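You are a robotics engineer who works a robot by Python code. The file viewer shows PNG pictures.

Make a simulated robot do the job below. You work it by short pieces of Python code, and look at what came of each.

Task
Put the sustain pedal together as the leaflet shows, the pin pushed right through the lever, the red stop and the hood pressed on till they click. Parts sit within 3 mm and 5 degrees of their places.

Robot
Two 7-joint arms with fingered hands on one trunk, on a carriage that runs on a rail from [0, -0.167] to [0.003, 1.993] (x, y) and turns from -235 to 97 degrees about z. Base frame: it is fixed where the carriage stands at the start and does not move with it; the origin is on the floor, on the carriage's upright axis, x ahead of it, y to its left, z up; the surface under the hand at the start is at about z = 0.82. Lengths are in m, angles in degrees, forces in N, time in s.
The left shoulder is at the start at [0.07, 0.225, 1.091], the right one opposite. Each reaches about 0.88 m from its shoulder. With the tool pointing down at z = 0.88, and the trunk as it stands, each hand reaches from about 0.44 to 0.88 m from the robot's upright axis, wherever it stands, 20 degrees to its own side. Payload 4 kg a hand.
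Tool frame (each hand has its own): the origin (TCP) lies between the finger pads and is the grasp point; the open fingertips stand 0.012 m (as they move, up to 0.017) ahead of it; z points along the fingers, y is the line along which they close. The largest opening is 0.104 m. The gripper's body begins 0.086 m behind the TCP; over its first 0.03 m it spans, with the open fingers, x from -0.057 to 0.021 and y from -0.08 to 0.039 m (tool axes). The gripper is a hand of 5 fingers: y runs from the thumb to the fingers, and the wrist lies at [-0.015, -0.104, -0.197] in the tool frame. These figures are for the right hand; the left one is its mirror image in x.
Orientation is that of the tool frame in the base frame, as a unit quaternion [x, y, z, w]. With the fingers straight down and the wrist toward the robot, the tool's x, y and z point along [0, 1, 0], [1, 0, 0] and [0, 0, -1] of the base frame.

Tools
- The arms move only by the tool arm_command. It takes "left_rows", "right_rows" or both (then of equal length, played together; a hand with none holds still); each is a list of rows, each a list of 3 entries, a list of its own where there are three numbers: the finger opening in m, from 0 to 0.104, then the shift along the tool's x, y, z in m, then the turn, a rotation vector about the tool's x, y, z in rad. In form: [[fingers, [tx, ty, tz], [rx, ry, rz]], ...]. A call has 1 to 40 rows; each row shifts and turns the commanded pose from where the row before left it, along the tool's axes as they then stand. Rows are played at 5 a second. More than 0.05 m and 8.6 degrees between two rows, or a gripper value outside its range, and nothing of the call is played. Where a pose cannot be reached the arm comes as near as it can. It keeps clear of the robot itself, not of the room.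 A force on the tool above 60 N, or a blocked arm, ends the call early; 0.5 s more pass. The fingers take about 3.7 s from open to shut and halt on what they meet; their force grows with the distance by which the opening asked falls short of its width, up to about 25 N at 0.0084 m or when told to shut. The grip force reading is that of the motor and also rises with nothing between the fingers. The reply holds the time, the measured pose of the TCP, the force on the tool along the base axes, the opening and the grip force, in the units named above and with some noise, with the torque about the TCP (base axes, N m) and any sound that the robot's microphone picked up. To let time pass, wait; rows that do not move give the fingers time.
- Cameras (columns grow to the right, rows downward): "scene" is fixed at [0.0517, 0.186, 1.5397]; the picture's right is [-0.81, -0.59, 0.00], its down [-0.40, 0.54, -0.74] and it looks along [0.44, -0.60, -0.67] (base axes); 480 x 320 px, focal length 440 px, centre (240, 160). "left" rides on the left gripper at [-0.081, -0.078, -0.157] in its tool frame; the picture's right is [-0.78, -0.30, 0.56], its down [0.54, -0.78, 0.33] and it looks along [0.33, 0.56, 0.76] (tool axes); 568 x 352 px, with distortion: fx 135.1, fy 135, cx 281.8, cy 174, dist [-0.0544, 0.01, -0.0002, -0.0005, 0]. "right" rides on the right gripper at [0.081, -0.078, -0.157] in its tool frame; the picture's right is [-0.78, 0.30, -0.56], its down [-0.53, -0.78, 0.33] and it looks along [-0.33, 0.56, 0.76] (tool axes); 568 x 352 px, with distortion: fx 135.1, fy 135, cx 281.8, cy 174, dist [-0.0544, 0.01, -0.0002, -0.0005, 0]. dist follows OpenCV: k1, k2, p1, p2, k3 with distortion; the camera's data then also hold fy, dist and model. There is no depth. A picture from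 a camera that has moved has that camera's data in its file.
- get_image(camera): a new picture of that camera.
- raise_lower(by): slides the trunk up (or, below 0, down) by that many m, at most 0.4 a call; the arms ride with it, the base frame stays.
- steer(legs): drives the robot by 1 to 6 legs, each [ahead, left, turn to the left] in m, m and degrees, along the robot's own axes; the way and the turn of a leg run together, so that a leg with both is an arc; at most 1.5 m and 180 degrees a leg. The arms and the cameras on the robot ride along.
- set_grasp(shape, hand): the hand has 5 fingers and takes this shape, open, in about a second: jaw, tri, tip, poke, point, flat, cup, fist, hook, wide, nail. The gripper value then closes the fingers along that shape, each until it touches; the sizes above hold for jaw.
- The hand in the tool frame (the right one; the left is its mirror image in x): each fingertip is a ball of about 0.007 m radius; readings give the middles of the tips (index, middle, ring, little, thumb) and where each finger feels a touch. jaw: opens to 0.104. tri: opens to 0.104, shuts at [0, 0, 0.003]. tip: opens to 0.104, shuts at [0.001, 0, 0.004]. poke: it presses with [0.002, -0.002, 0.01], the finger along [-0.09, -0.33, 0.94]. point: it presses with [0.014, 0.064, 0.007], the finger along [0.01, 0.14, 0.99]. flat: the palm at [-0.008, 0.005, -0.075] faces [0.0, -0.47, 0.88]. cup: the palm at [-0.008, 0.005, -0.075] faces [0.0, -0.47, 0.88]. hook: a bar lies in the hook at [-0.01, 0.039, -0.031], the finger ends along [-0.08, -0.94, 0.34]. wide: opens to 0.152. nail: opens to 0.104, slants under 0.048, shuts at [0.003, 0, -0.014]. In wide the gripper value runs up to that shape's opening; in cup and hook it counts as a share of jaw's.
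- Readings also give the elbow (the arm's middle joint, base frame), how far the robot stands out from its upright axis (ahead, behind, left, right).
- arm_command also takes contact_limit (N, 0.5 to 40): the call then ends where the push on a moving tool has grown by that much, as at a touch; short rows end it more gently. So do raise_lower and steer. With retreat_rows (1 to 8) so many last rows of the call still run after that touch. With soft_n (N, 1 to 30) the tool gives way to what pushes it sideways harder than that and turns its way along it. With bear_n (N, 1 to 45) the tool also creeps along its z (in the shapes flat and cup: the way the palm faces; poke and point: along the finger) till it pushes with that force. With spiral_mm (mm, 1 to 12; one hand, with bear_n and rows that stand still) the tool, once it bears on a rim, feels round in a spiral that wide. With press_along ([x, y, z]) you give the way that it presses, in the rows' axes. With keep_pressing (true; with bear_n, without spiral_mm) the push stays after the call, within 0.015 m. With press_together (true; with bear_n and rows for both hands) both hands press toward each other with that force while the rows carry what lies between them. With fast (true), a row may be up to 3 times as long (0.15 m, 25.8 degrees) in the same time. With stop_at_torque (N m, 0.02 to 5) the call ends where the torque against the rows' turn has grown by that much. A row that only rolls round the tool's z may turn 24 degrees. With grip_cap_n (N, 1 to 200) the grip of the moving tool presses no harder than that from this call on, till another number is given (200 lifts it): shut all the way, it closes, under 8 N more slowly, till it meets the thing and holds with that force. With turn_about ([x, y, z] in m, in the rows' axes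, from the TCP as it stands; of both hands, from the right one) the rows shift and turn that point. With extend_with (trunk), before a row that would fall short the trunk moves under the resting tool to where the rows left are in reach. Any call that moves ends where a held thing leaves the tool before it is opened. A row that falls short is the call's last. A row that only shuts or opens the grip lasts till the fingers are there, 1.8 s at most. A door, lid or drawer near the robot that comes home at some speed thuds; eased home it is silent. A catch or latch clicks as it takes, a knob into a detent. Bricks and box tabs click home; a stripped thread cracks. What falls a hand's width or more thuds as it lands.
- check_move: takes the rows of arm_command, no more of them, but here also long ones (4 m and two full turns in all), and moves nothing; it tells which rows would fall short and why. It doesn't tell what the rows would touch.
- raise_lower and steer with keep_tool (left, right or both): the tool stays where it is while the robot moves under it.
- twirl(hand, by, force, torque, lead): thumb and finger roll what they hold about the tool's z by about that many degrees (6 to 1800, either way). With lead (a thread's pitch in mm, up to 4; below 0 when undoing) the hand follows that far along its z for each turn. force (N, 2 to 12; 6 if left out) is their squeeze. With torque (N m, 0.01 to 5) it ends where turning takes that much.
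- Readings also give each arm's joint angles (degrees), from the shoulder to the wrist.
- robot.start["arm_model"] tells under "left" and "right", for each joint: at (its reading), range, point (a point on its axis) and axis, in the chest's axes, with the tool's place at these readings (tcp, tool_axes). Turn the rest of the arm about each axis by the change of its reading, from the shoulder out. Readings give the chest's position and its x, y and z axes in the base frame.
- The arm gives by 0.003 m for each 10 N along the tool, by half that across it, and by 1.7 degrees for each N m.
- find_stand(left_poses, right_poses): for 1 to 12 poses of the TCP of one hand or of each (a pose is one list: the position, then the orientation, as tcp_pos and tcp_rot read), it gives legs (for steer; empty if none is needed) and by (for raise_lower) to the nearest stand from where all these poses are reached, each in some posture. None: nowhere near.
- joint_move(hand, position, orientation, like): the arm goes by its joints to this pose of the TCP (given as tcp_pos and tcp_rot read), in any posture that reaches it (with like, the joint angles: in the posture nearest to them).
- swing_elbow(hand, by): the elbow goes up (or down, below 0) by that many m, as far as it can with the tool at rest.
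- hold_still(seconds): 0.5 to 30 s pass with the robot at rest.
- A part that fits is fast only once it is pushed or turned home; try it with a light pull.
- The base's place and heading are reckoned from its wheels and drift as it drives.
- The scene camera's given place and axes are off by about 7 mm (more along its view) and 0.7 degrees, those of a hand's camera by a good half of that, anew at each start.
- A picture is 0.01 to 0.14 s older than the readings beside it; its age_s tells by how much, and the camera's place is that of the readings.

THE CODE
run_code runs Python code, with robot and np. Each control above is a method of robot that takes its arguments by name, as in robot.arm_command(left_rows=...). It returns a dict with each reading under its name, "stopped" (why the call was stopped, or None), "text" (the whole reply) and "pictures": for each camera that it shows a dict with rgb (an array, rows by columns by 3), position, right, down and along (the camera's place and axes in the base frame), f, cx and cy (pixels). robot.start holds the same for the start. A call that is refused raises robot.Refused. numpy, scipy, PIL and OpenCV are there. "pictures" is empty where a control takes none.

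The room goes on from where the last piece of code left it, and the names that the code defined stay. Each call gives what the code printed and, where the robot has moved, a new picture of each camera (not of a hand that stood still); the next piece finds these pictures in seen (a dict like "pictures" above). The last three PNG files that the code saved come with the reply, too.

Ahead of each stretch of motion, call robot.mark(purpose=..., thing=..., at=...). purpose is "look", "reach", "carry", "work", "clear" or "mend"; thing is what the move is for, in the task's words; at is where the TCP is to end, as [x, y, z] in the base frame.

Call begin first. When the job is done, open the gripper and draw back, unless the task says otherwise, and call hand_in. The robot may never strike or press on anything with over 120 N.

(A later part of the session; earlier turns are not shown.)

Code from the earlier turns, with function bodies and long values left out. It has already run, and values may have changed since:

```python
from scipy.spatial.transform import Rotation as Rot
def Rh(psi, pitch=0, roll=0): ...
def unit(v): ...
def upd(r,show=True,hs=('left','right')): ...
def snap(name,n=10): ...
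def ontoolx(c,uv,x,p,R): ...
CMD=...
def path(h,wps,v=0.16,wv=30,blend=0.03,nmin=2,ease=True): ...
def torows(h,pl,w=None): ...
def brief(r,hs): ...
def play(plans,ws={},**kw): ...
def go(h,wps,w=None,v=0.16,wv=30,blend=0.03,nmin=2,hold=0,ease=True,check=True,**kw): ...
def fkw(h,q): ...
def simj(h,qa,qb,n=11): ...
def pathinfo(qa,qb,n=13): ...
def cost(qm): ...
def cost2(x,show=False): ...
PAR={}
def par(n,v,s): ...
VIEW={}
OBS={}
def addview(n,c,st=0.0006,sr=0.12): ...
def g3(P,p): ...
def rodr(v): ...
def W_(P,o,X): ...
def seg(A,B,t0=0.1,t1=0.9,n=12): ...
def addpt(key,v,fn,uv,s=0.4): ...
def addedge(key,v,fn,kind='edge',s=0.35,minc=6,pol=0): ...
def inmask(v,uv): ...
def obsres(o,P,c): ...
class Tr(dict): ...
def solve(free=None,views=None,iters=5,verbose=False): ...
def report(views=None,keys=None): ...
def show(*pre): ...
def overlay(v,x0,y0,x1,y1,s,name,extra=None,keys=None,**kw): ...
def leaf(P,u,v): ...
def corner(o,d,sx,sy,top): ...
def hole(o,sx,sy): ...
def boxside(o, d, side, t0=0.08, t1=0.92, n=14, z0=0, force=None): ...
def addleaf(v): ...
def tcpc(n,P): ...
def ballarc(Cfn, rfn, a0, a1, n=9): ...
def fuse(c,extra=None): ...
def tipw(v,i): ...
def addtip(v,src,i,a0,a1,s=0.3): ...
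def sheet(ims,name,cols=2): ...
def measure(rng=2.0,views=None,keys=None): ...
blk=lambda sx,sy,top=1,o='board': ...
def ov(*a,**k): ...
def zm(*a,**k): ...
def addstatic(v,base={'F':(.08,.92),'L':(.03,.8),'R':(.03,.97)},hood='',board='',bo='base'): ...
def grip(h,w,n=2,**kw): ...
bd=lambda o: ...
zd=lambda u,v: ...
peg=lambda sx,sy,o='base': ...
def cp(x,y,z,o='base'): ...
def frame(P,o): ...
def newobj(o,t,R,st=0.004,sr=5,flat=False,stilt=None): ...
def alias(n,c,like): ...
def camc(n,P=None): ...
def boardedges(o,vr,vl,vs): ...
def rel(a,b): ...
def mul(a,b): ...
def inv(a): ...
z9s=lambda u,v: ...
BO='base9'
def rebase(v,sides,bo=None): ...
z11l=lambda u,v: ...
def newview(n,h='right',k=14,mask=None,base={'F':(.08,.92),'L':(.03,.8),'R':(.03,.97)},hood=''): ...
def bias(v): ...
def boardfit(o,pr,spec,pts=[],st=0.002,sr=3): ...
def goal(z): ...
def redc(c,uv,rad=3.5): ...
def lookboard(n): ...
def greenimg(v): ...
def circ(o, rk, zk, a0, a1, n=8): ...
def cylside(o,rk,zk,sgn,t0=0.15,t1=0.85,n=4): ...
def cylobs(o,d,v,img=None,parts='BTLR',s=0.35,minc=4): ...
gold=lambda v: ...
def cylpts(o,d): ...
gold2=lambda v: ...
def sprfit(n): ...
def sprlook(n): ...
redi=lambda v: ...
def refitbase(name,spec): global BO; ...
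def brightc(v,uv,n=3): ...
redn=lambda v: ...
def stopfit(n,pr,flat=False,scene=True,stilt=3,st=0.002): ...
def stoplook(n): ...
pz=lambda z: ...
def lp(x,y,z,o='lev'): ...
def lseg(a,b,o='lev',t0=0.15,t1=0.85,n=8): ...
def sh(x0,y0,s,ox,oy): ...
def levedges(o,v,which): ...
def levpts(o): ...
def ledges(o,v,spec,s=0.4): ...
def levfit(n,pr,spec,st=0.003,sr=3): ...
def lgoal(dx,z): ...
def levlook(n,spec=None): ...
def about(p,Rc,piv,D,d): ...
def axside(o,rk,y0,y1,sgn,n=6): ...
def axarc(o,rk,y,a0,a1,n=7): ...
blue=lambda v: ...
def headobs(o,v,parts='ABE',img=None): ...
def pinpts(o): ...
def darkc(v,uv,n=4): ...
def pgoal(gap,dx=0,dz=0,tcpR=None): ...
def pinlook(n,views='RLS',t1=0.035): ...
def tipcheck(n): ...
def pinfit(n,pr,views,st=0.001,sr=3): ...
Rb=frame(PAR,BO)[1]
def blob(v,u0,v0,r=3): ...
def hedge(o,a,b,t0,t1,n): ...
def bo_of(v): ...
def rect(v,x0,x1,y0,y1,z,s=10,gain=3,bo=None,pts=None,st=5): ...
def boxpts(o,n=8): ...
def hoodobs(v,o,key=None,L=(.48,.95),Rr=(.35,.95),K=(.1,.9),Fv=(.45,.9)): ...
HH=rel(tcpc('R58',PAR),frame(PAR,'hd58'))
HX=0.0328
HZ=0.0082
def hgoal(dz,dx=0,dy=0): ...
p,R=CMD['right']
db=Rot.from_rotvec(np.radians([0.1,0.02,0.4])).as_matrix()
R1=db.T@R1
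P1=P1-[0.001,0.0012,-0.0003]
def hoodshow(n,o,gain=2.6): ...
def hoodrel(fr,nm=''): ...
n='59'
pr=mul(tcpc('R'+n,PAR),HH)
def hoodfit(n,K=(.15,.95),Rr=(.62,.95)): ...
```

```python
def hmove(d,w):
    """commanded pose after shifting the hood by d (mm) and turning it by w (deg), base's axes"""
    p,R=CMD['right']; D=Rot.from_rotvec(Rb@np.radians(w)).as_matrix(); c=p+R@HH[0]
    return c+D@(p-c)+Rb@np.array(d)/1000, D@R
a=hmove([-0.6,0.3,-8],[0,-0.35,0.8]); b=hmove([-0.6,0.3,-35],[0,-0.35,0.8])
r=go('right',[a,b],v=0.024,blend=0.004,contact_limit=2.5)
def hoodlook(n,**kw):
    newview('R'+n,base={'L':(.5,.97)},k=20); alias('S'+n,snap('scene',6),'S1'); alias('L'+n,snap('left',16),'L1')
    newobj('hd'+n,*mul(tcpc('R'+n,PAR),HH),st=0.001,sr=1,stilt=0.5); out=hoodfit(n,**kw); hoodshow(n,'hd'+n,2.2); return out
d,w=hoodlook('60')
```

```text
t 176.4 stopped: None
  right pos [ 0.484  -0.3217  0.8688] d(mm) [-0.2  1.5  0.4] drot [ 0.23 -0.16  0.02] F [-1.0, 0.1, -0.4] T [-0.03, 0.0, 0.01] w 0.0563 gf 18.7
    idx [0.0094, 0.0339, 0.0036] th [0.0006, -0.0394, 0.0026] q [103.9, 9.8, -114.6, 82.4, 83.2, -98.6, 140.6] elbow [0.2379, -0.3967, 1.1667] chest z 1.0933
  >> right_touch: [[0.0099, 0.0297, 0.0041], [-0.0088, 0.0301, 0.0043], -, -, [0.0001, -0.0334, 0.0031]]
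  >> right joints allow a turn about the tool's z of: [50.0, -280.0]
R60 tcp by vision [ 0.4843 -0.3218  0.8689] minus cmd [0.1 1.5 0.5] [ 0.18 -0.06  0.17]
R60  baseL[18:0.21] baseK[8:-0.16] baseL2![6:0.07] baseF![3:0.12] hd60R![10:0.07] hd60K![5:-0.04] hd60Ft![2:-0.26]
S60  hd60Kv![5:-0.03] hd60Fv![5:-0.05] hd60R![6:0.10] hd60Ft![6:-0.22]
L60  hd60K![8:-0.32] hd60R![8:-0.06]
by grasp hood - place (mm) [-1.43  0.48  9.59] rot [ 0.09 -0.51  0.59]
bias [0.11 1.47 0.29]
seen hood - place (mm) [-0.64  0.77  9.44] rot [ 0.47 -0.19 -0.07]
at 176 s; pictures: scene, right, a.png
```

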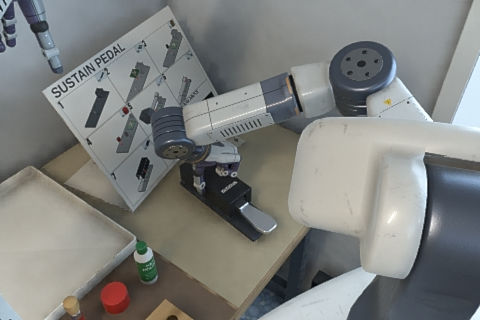

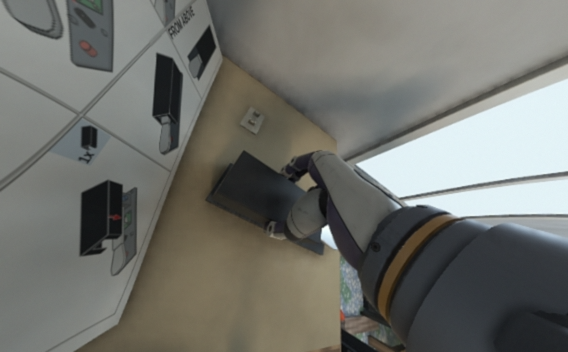

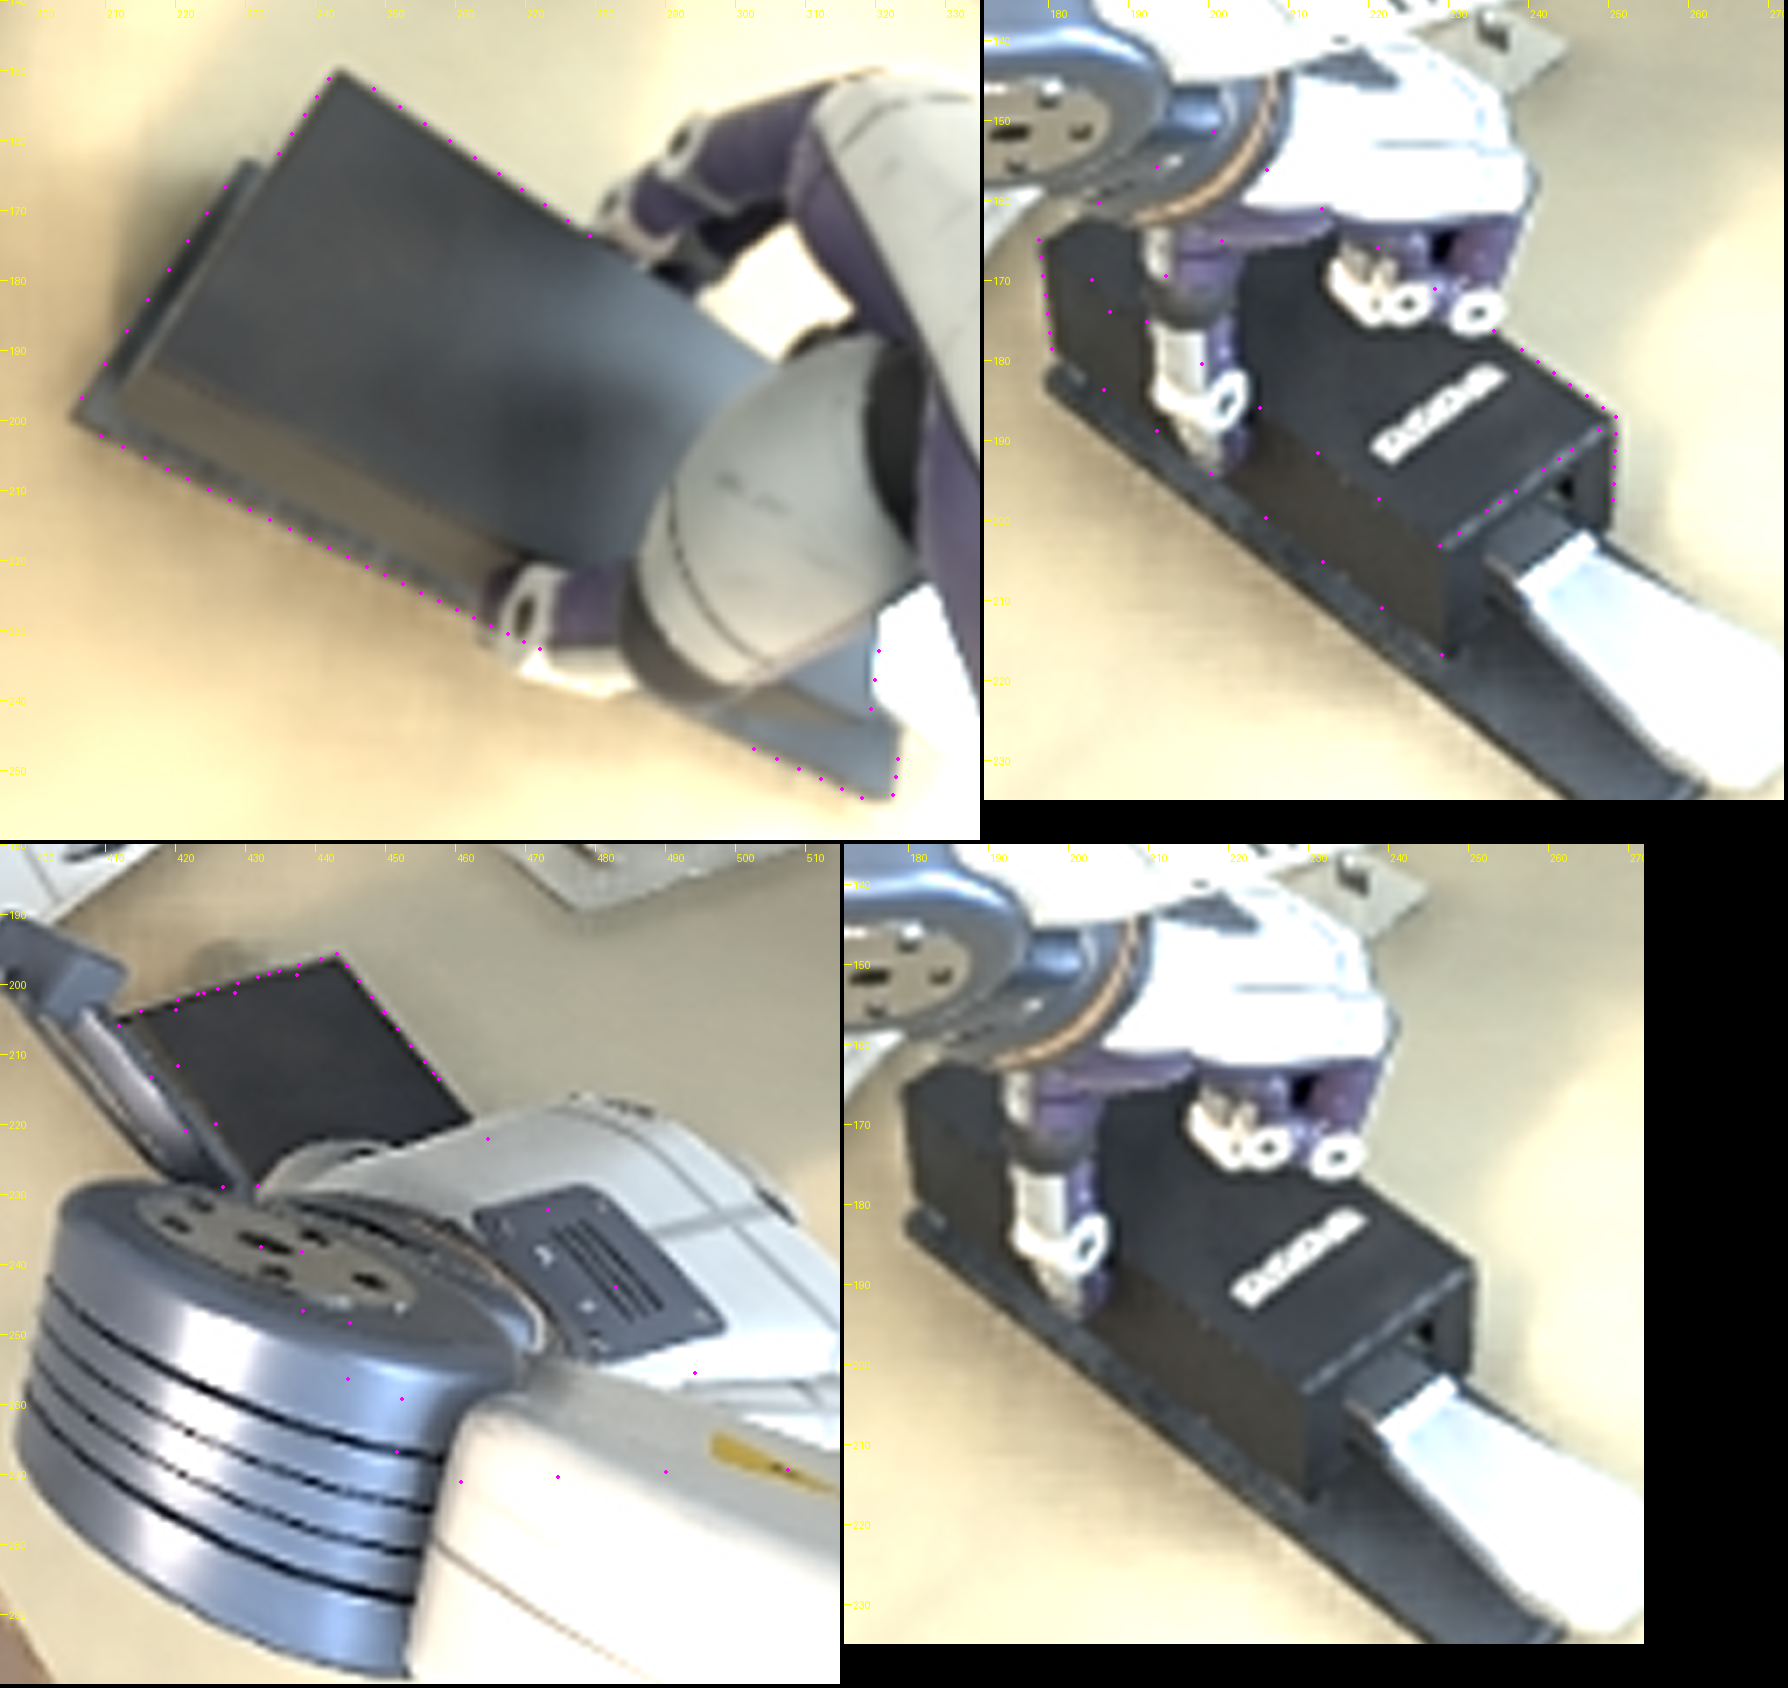

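```python
pl=[hmove([0.8*min(1,z/2.4),-0.6*min(1,z/2.4),-z],[0,0,0]) for z in(0.8,1.6,2.4,3.2,4,5,6,7,8,9,10,11,12)]
r=play({'right':pl},contact_limit=4)
d,w=hoodlook('61')
```

```text
t 179.6 stopped: stopped in row 13 (right hand): the force on the tool changed by as much as was asked; the commanded pose now lies on the row's line, as far along as the tool got
  right pos [ 0.486  -0.3228  0.8583] d(mm) [1.1 1.1 1.9] drot [ 0.23 -0.16  0.02] F [1.9, -0.7, -0.7] T [0.0, -0.02, 0.05] w 0.0562 gf 18.4
    idx [0.0094, 0.0339, 0.0036] th [0.0007, -0.039, 0.0035] q [102.9, 9.5, -114.8, 81.9, 82.5, -98.1, 140.7] elbow [0.2406, -0.3958, 1.1587] chest z 1.0932
  >> right_touch: [[0.0083, 0.0296, 0.0035], [-0.0087, 0.03, 0.0044], -, -, [-0.0001, -0.0341, 0.0022]]
  >> right joints allow a turn about the tool's z of: [50.0, -110.0]
  >> heard: snap
  >> stopped in row 13 (right hand): the force on the tool changed by as much as was asked; the commanded pose now lies on the row's line, as far along as the tool got
R61 tcp by vision [ 0.4856 -0.3226  0.8593] minus cmd [-0.4  0.2  1. ] [ 0.2  -0.05  0.23]
R61  baseL[16:0.32] baseK[8:-0.10] baseL2![6:-0.02] baseF![3:0.01] hd61R![10:0.05] hd61K![5:-0.12] hd61Ft![2:-0.33]
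S61  hd61Kv![5:-0.07] hd61Fv![5:-0.04] hd61R![6:0.12] hd61Ft![6:-0.24]
L61  hd61K![8:-0.07] hd61R![8:-0.08]
by grasp hood - place (mm) [-0.11 -0.06 -0.  ] rot [ 0.11 -0.49  0.62]
bias [-0.44  0.29  0.82]
seen hood - place (mm) [ 0.73  0.22 -0.17] rot [ 0.43 -0.12 -0.1 ]
at 180 s; pictures: scene, right, a.png
```

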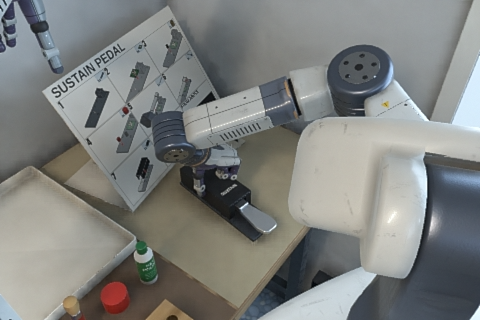

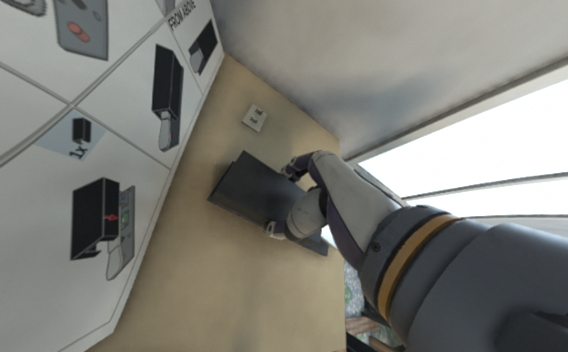

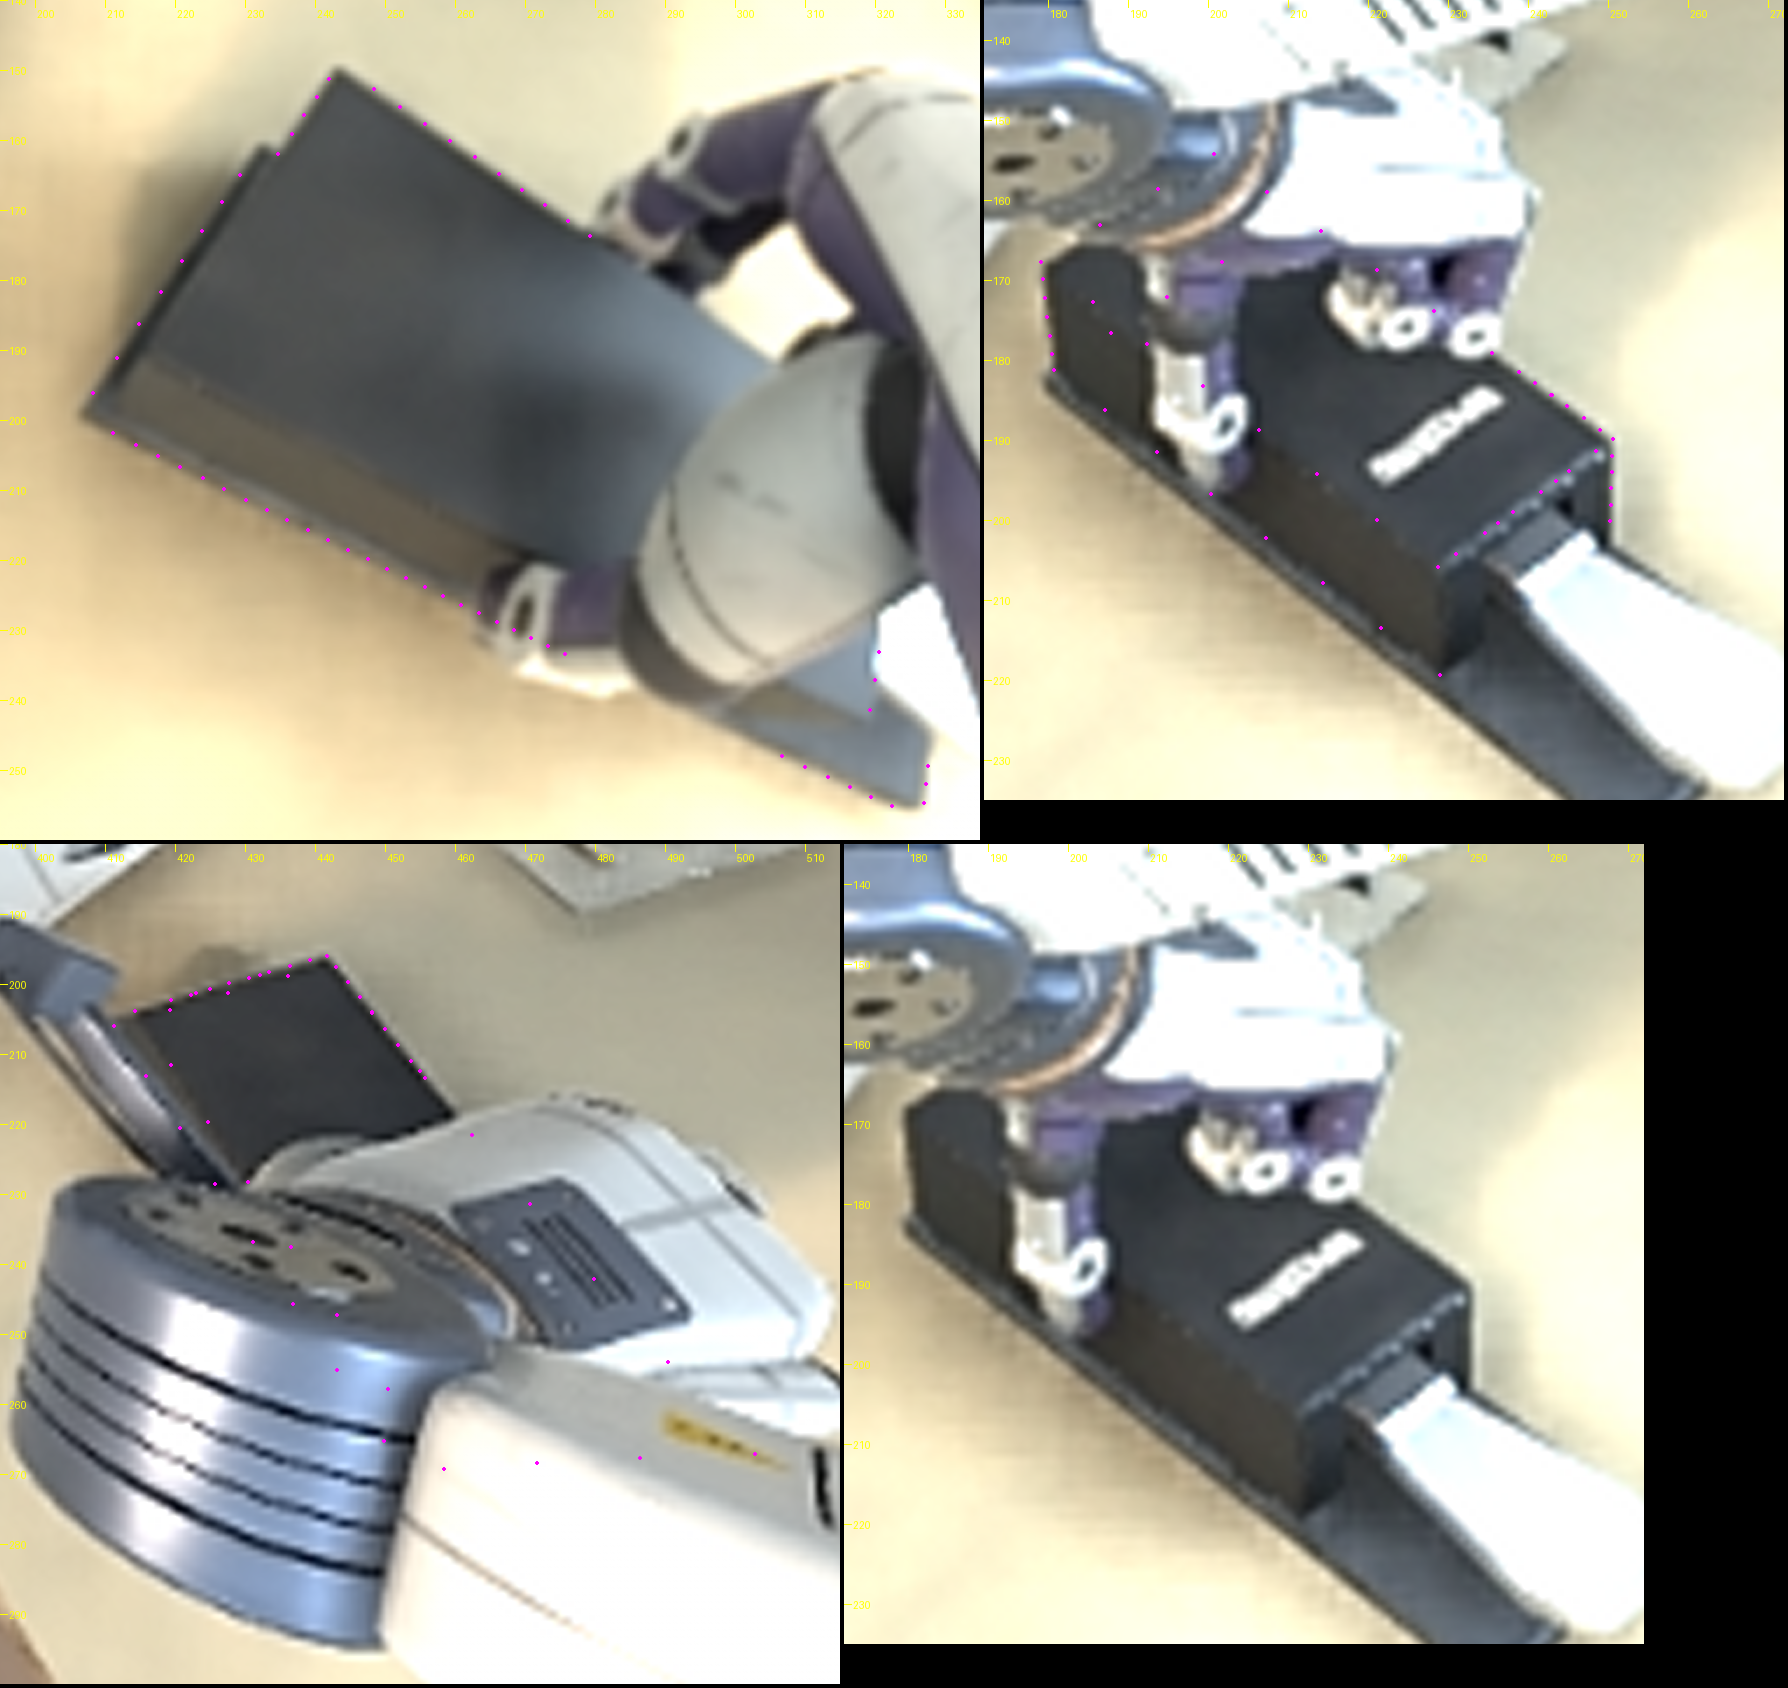

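```python
p,R=CMD['right']
robot.mark(purpose='work',thing='hood',at=p.tolist())
r=play({'right':[(p+[0,0,-0.001*i],R) for i in range(1,6)]},contact_limit=10)
p,R=CMD['right']
r=play({'right':[(p+[0,0,z/1000],R) for z in(1,2,2.8)]})
print(r['right_force'])
```

```text
t 180.8 stopped: None
  right pos [ 0.4857 -0.3226  0.8591] d(mm) [-0.3  0.2  5.8] drot [ 0.22 -0.27  0.02] F [-0.2, -0.3, 7.8] T [0.01, 0.0, 0.01] w 0.0562 gf 18.6
    idx [0.0094, 0.0339, 0.0036] th [-0.0006, -0.0388, 0.0022] q [102.7, 9.5, -114.8, 81.8, 82.3, -98.0, 140.8] elbow [0.2387, -0.3951, 1.1583] chest z 1.0933
  >> right_touch: [[0.0093, 0.03, 0.0051], [-0.0089, 0.0305, 0.0041], -, -, [-0.0002, -0.0336, 0.0031]]
  >> right joints allow a turn about the tool's z of: [50.0, -110.0]
t 181.9 stopped: None
  right pos [ 0.4854 -0.3226  0.8595] d(mm) [-0.6  0.2  3.4] drot [ 0.22 -0.27  0.02] F [2.5, -0.5, 2.5] T [-0.01, -0.02, -0.01] w 0.0563 gf 18.6
    idx [0.0094, 0.0339, 0.0036] th [0.0007, -0.0396, 0.0041] q [102.7, 9.7, -114.7, 82.0, 82.3, -98.1, 140.7] elbow [0.2387, -0.3951, 1.1583] chest z 1.0926
  >> right_touch: [[0.0085, 0.0307, 0.0039], [-0.009, 0.0303, 0.0039], -, -, [0.0012, -0.034, 0.0029]]
  >> right joints allow a turn about the tool's z of: [50.0, -110.0]
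[2.5, -0.5, 2.5]
at 182 s; pictures: scene
```

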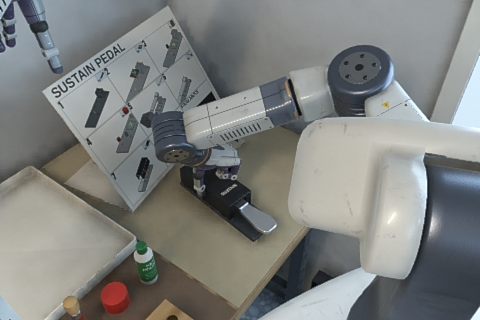

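```python
p,R=CMD['right']
r=play({'right':[(p+[0.0002*min(1,z),0,z/1000],R) for z in(1,2,2.8,3.5,3.5,3.5)]})
d,w=hoodlook('62')
```

```text
t 183.2 stopped: None
  right pos [ 0.4858 -0.3225  0.8577] d(mm) [-0.4  0.3 -1.9] drot [ 0.24 -0.04  0.02] F [2.4, -0.8, -3.1] T [-0.03, 0.03, -0.03] w 0.0562 gf 18.4
    idx [0.0081, 0.0339, 0.0033] th [-0.0003, -0.0389, 0.0024] q [102.8, 9.5, -114.6, 81.9, 82.4, -98.4, 140.7] elbow [0.2416, -0.3971, 1.1582] chest z 1.0937
  >> left_mean force: [-0.38, 0.09, 0.28]
  >> right_mean force: [2.79, -0.85, -2.98]
  >> right_touch: [[0.0088, 0.0303, 0.0043], [-0.0072, 0.0303, 0.0036], -, -, [-0.0001, -0.0343, 0.0027]]
  >> right joints allow a turn about the tool's z of: [50.0, -110.0]
R62 tcp by vision [ 0.4857 -0.3226  0.8595] minus cmd [-0.5  0.2 -0.1] [0.17 0.02 0.19]
R62  baseL[17:0.36] baseK[8:-0.08] baseL2![6:-0.02] baseF![3:-0.03] hd62R![10:0.04] hd62K![5:-0.20] hd62Ft![2:-0.27]
S62  hd62Kv![5:-0.06] hd62Fv![5:0.02] hd62R![6:0.11] hd62Ft![6:-0.23]
L62  hd62K![8:0.04] hd62R![8:-0.06]
by grasp hood - place (mm) [-0.11 -0.06  0.26] rot [ 0.06 -0.42  0.57]
bias [-0.61  0.3  -0.21]
seen hood - place (mm) [ 0.62  0.25 -0.11] rot [ 0.27 -0.14 -0.09]
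at 183 s; pictures: scene, a.png
```

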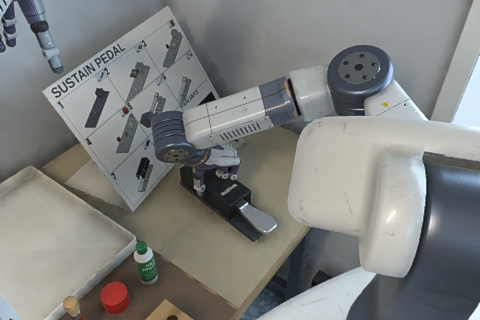

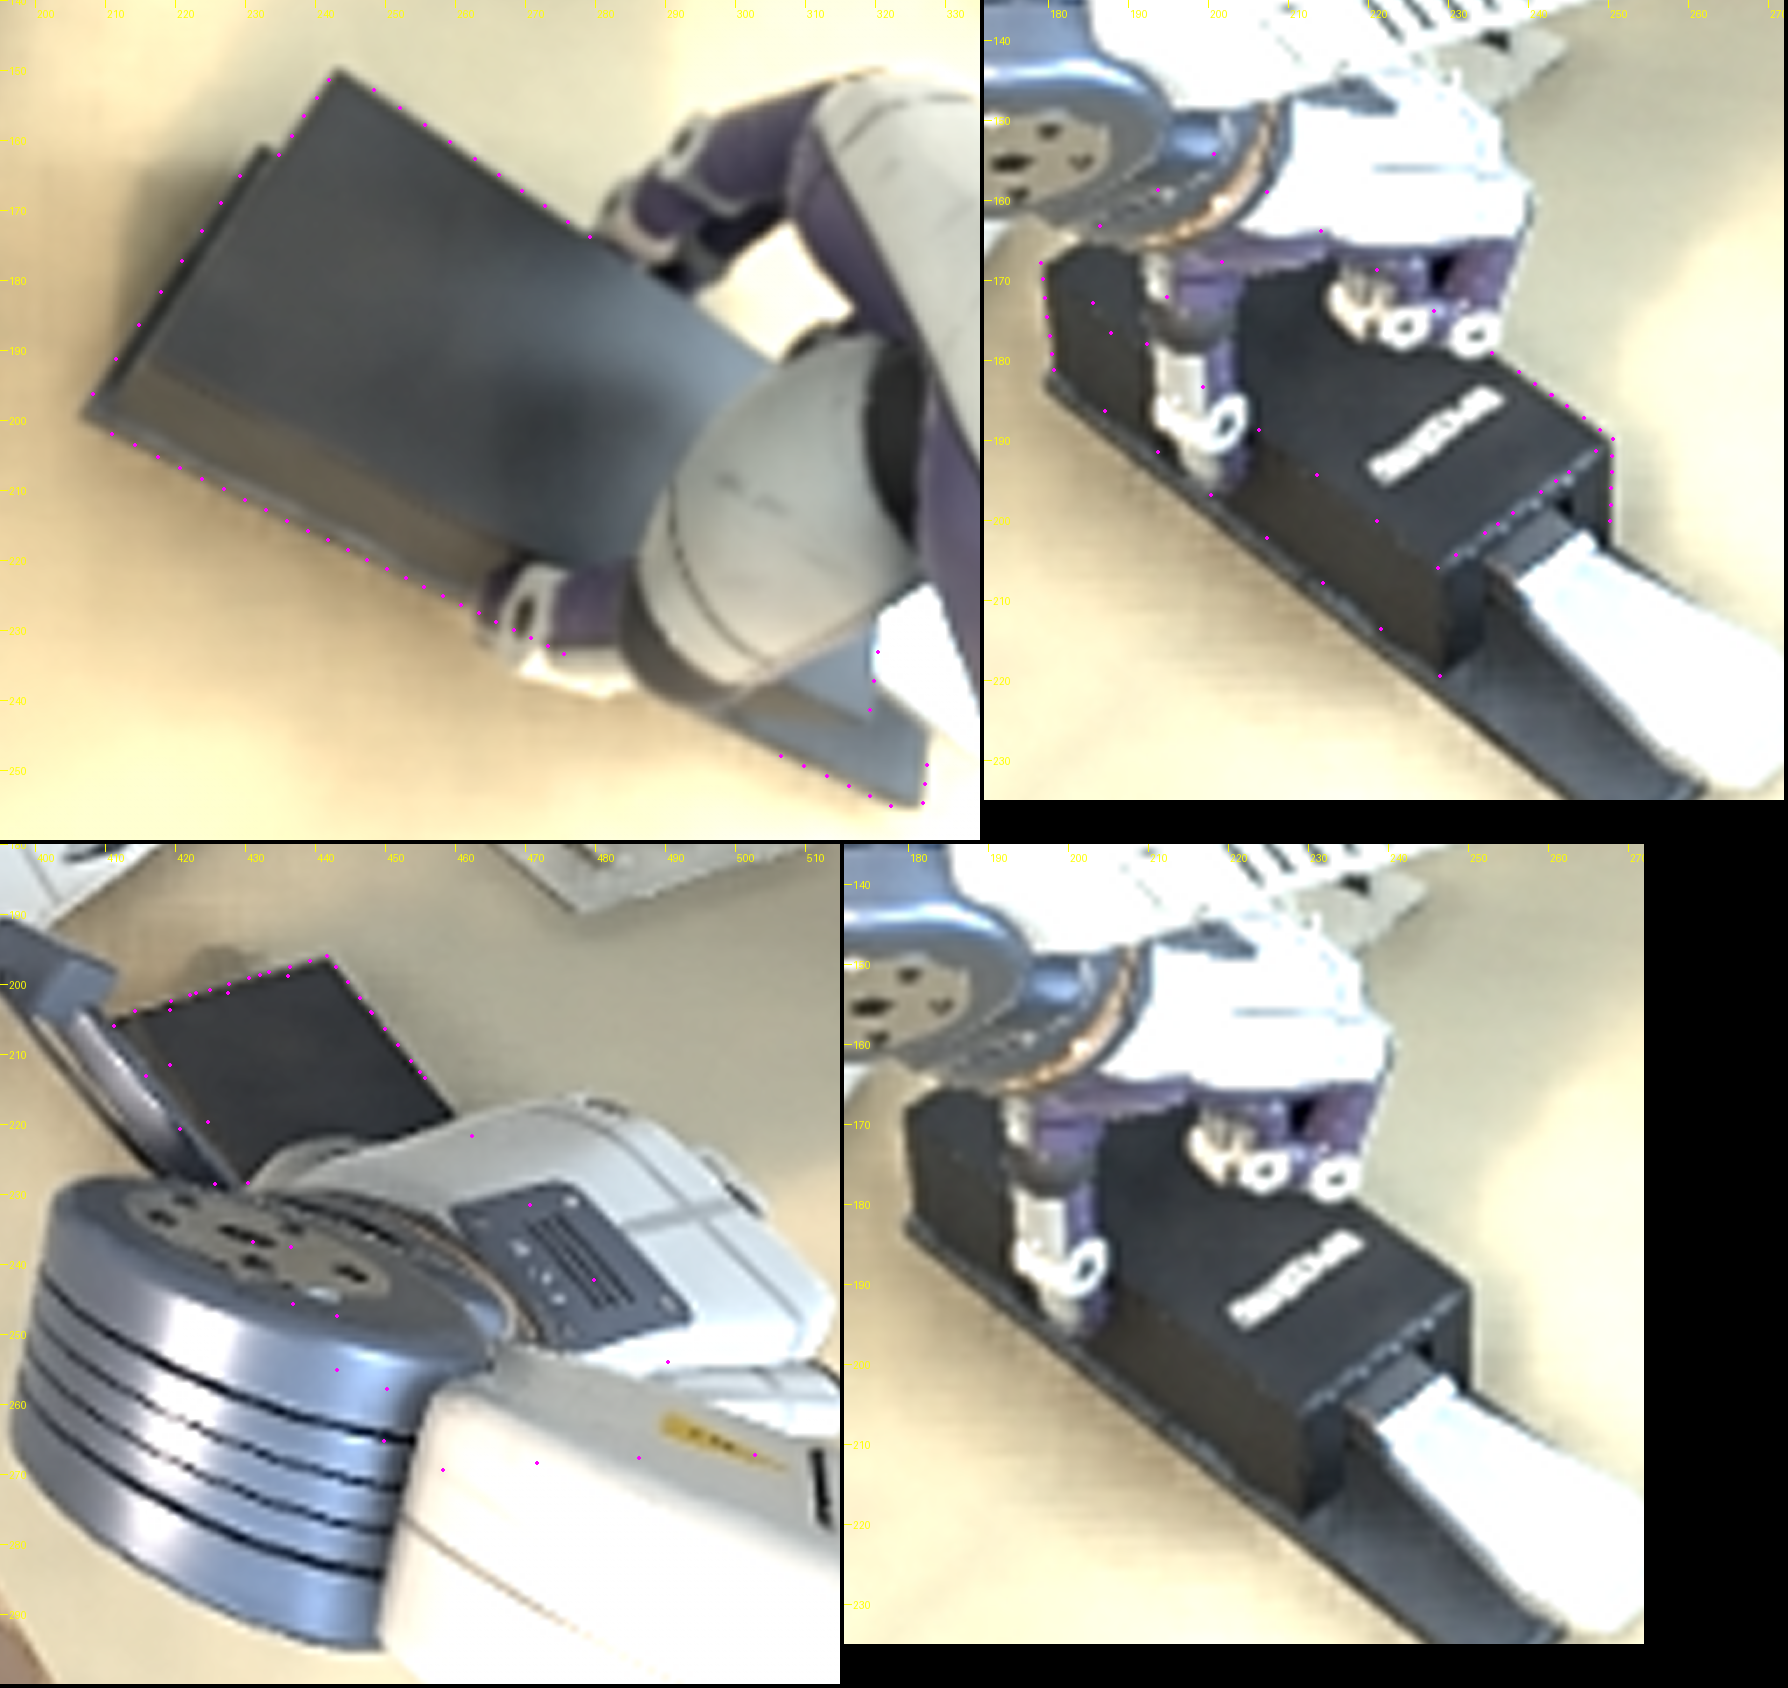

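```python
p,R=CMD['right']; end=np.array([0.46,-0.42,0.99])
robot.mark(purpose='clear',thing='hood',at=end.tolist())
pl=[(p,R)]*4+path('right',[(p+[0,0,0.06],R),(end,Rh(-88))],0.13,30,0.02)
t=robot.check_move(right_rows=torows('right',pl,0.1))['text']; print(t)
if 'every row is in reach' in t: r=play({'right':pl},{'right':0.1})
alias('S63',snap('scene',8),'S1'); alias('L63',snap('left',16),'L1')
vs=['S63','L63']; o='hd63'; newobj(o,*frame(PAR,'hd62'),st=0.002,sr=2,stilt=0.7); newobj('base63',*frame(PAR,BO),flat=True)
rebase('S63',{'L':(.05,.95),'F':(.75,.95)},'base63'); rebase('L63',{'L':(.05,.9)},'base63')
for k,(a,b,t0,t1,m) in dict(Kv=((1,1,0),(1,1,1),.15,.85,5),Kt=((1,1,1),(1,-1,1),.1,.9,7),Fv=((-1,-1,0),(-1,-1,1),.25,.85,5),R=((-1,-1,1),(1,-1,1),.05,.95,14)).items(): addedge(o+k+'!','S63',hedge(o,a,b,t0,t1,m),s=0.3)
addedge(o+'K!','L63',hedge(o,(1,-1,1),(1,1,1),.08,.6,8),s=0.3); addedge(o+'R!','L63',hedge(o,(-1,-1,1),(1,-1,1),.7,.97,8),s=0.3)
for g in(2.0,1.2): measure(g,views=vs); solve(free=['base63.',o+'.'],views=vs,iters=3)
report(vs,['hd','base']); show(BO+'.','base63.','base.')
t,R_=rel(frame(PAR,'base63'),frame(PAR,o)); print('hood - place',((t-[HX,0,HZ])*1000).round(2),np.degrees(Rot.from_matrix(R_).as_rotvec()).round(2))
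sheet([zm(VIEW['S63'],170,145,290,250,7,gain=1.8),zm(VIEW['L63'],395,180,545,340,5,gain=1.6),zm(VIEW['S1'],0,0,480,320,1.7,step=50),zm(VIEW['S63'],0,0,480,320,1.7,step=50)],'a.png')
```

```text
every row is in reach
right fingertips at the last pose, as now bent (base frame): [[0.469, -0.453, 0.987], [0.453, -0.454, 0.987], [0.435, -0.416, 1.056], [0.422, -0.415, 1.062], [0.458, -0.38, 0.988]]
t 187.4 stopped: None
  right pos [ 0.4606 -0.4187  0.9898] d(mm) [ 0.6  1.3 -0.2] drot [0.23 0.   0.18] F [0.0, 0.2, 0.2] T [-0.02, 0.01, 0.0] w 0.1 gf 0.1
    idx [0.0081, 0.0558, 0.0043] th [0.0001, -0.0582, 0.0021] q [116.6, 25.5, -112.3, 88.7, 81.7, -98.8, 117.4] elbow [0.1545, -0.4576, 1.226] chest z 1.0932
  >> right joints allow a turn about the tool's z of: [80.0, -200.0]
S63  baseL[24:0.10] baseF[10:-0.01] hd63Kv![5:0.02] hd63Kt![7:0.01] hd63Fv![5:0.00] hd63R![14:0.06]
L63  baseL[24:-0.07] hd63K![8:-0.03] hd63R![8:-0.07]
base44.x=452.94±0.16  base44.y=-315.48±0.13  base44.yaw=-8.45±0.10
base63.x=452.68±0.29  base63.y=-315.36±0.21  base63.yaw=-8.39±0.19
base.x=452.64±0.16  base.y=-314.44±0.17  base.yaw=-8.86±0.08
hood - place [ 1.53 -0.51 -1.58] [ 0.34  0.02 -0.12]
at 187 s; pictures: scene, right, a.png
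```

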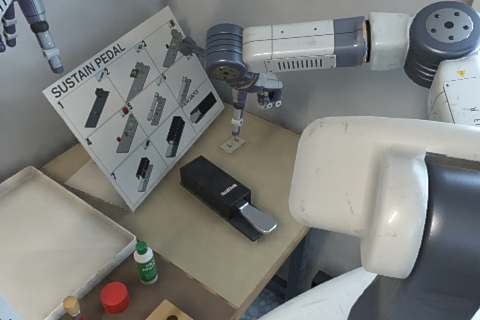

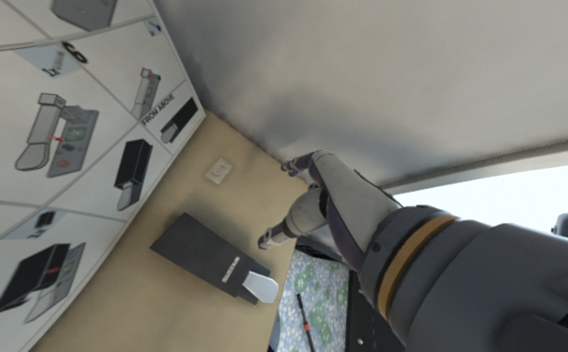

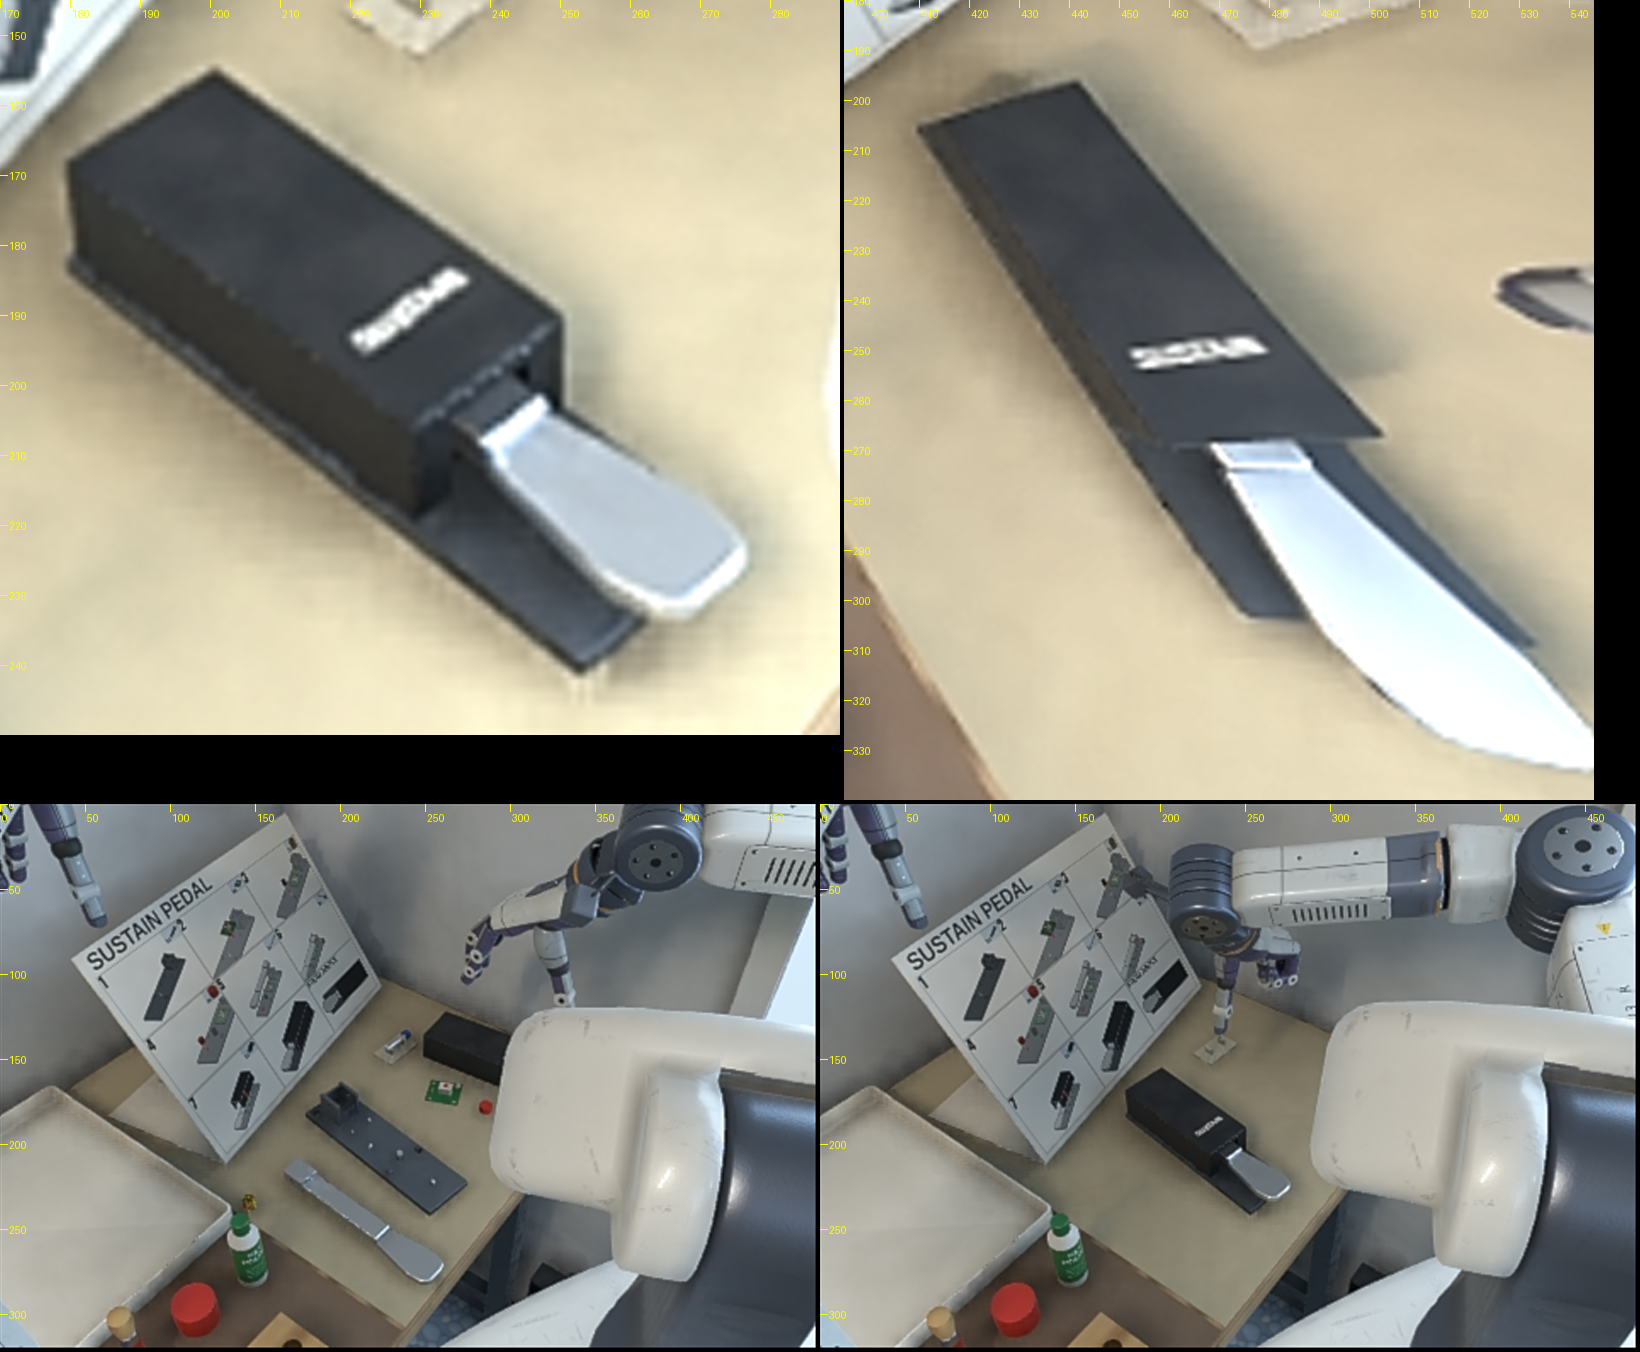

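Request:
hand_in()

```text
Handed in.
```

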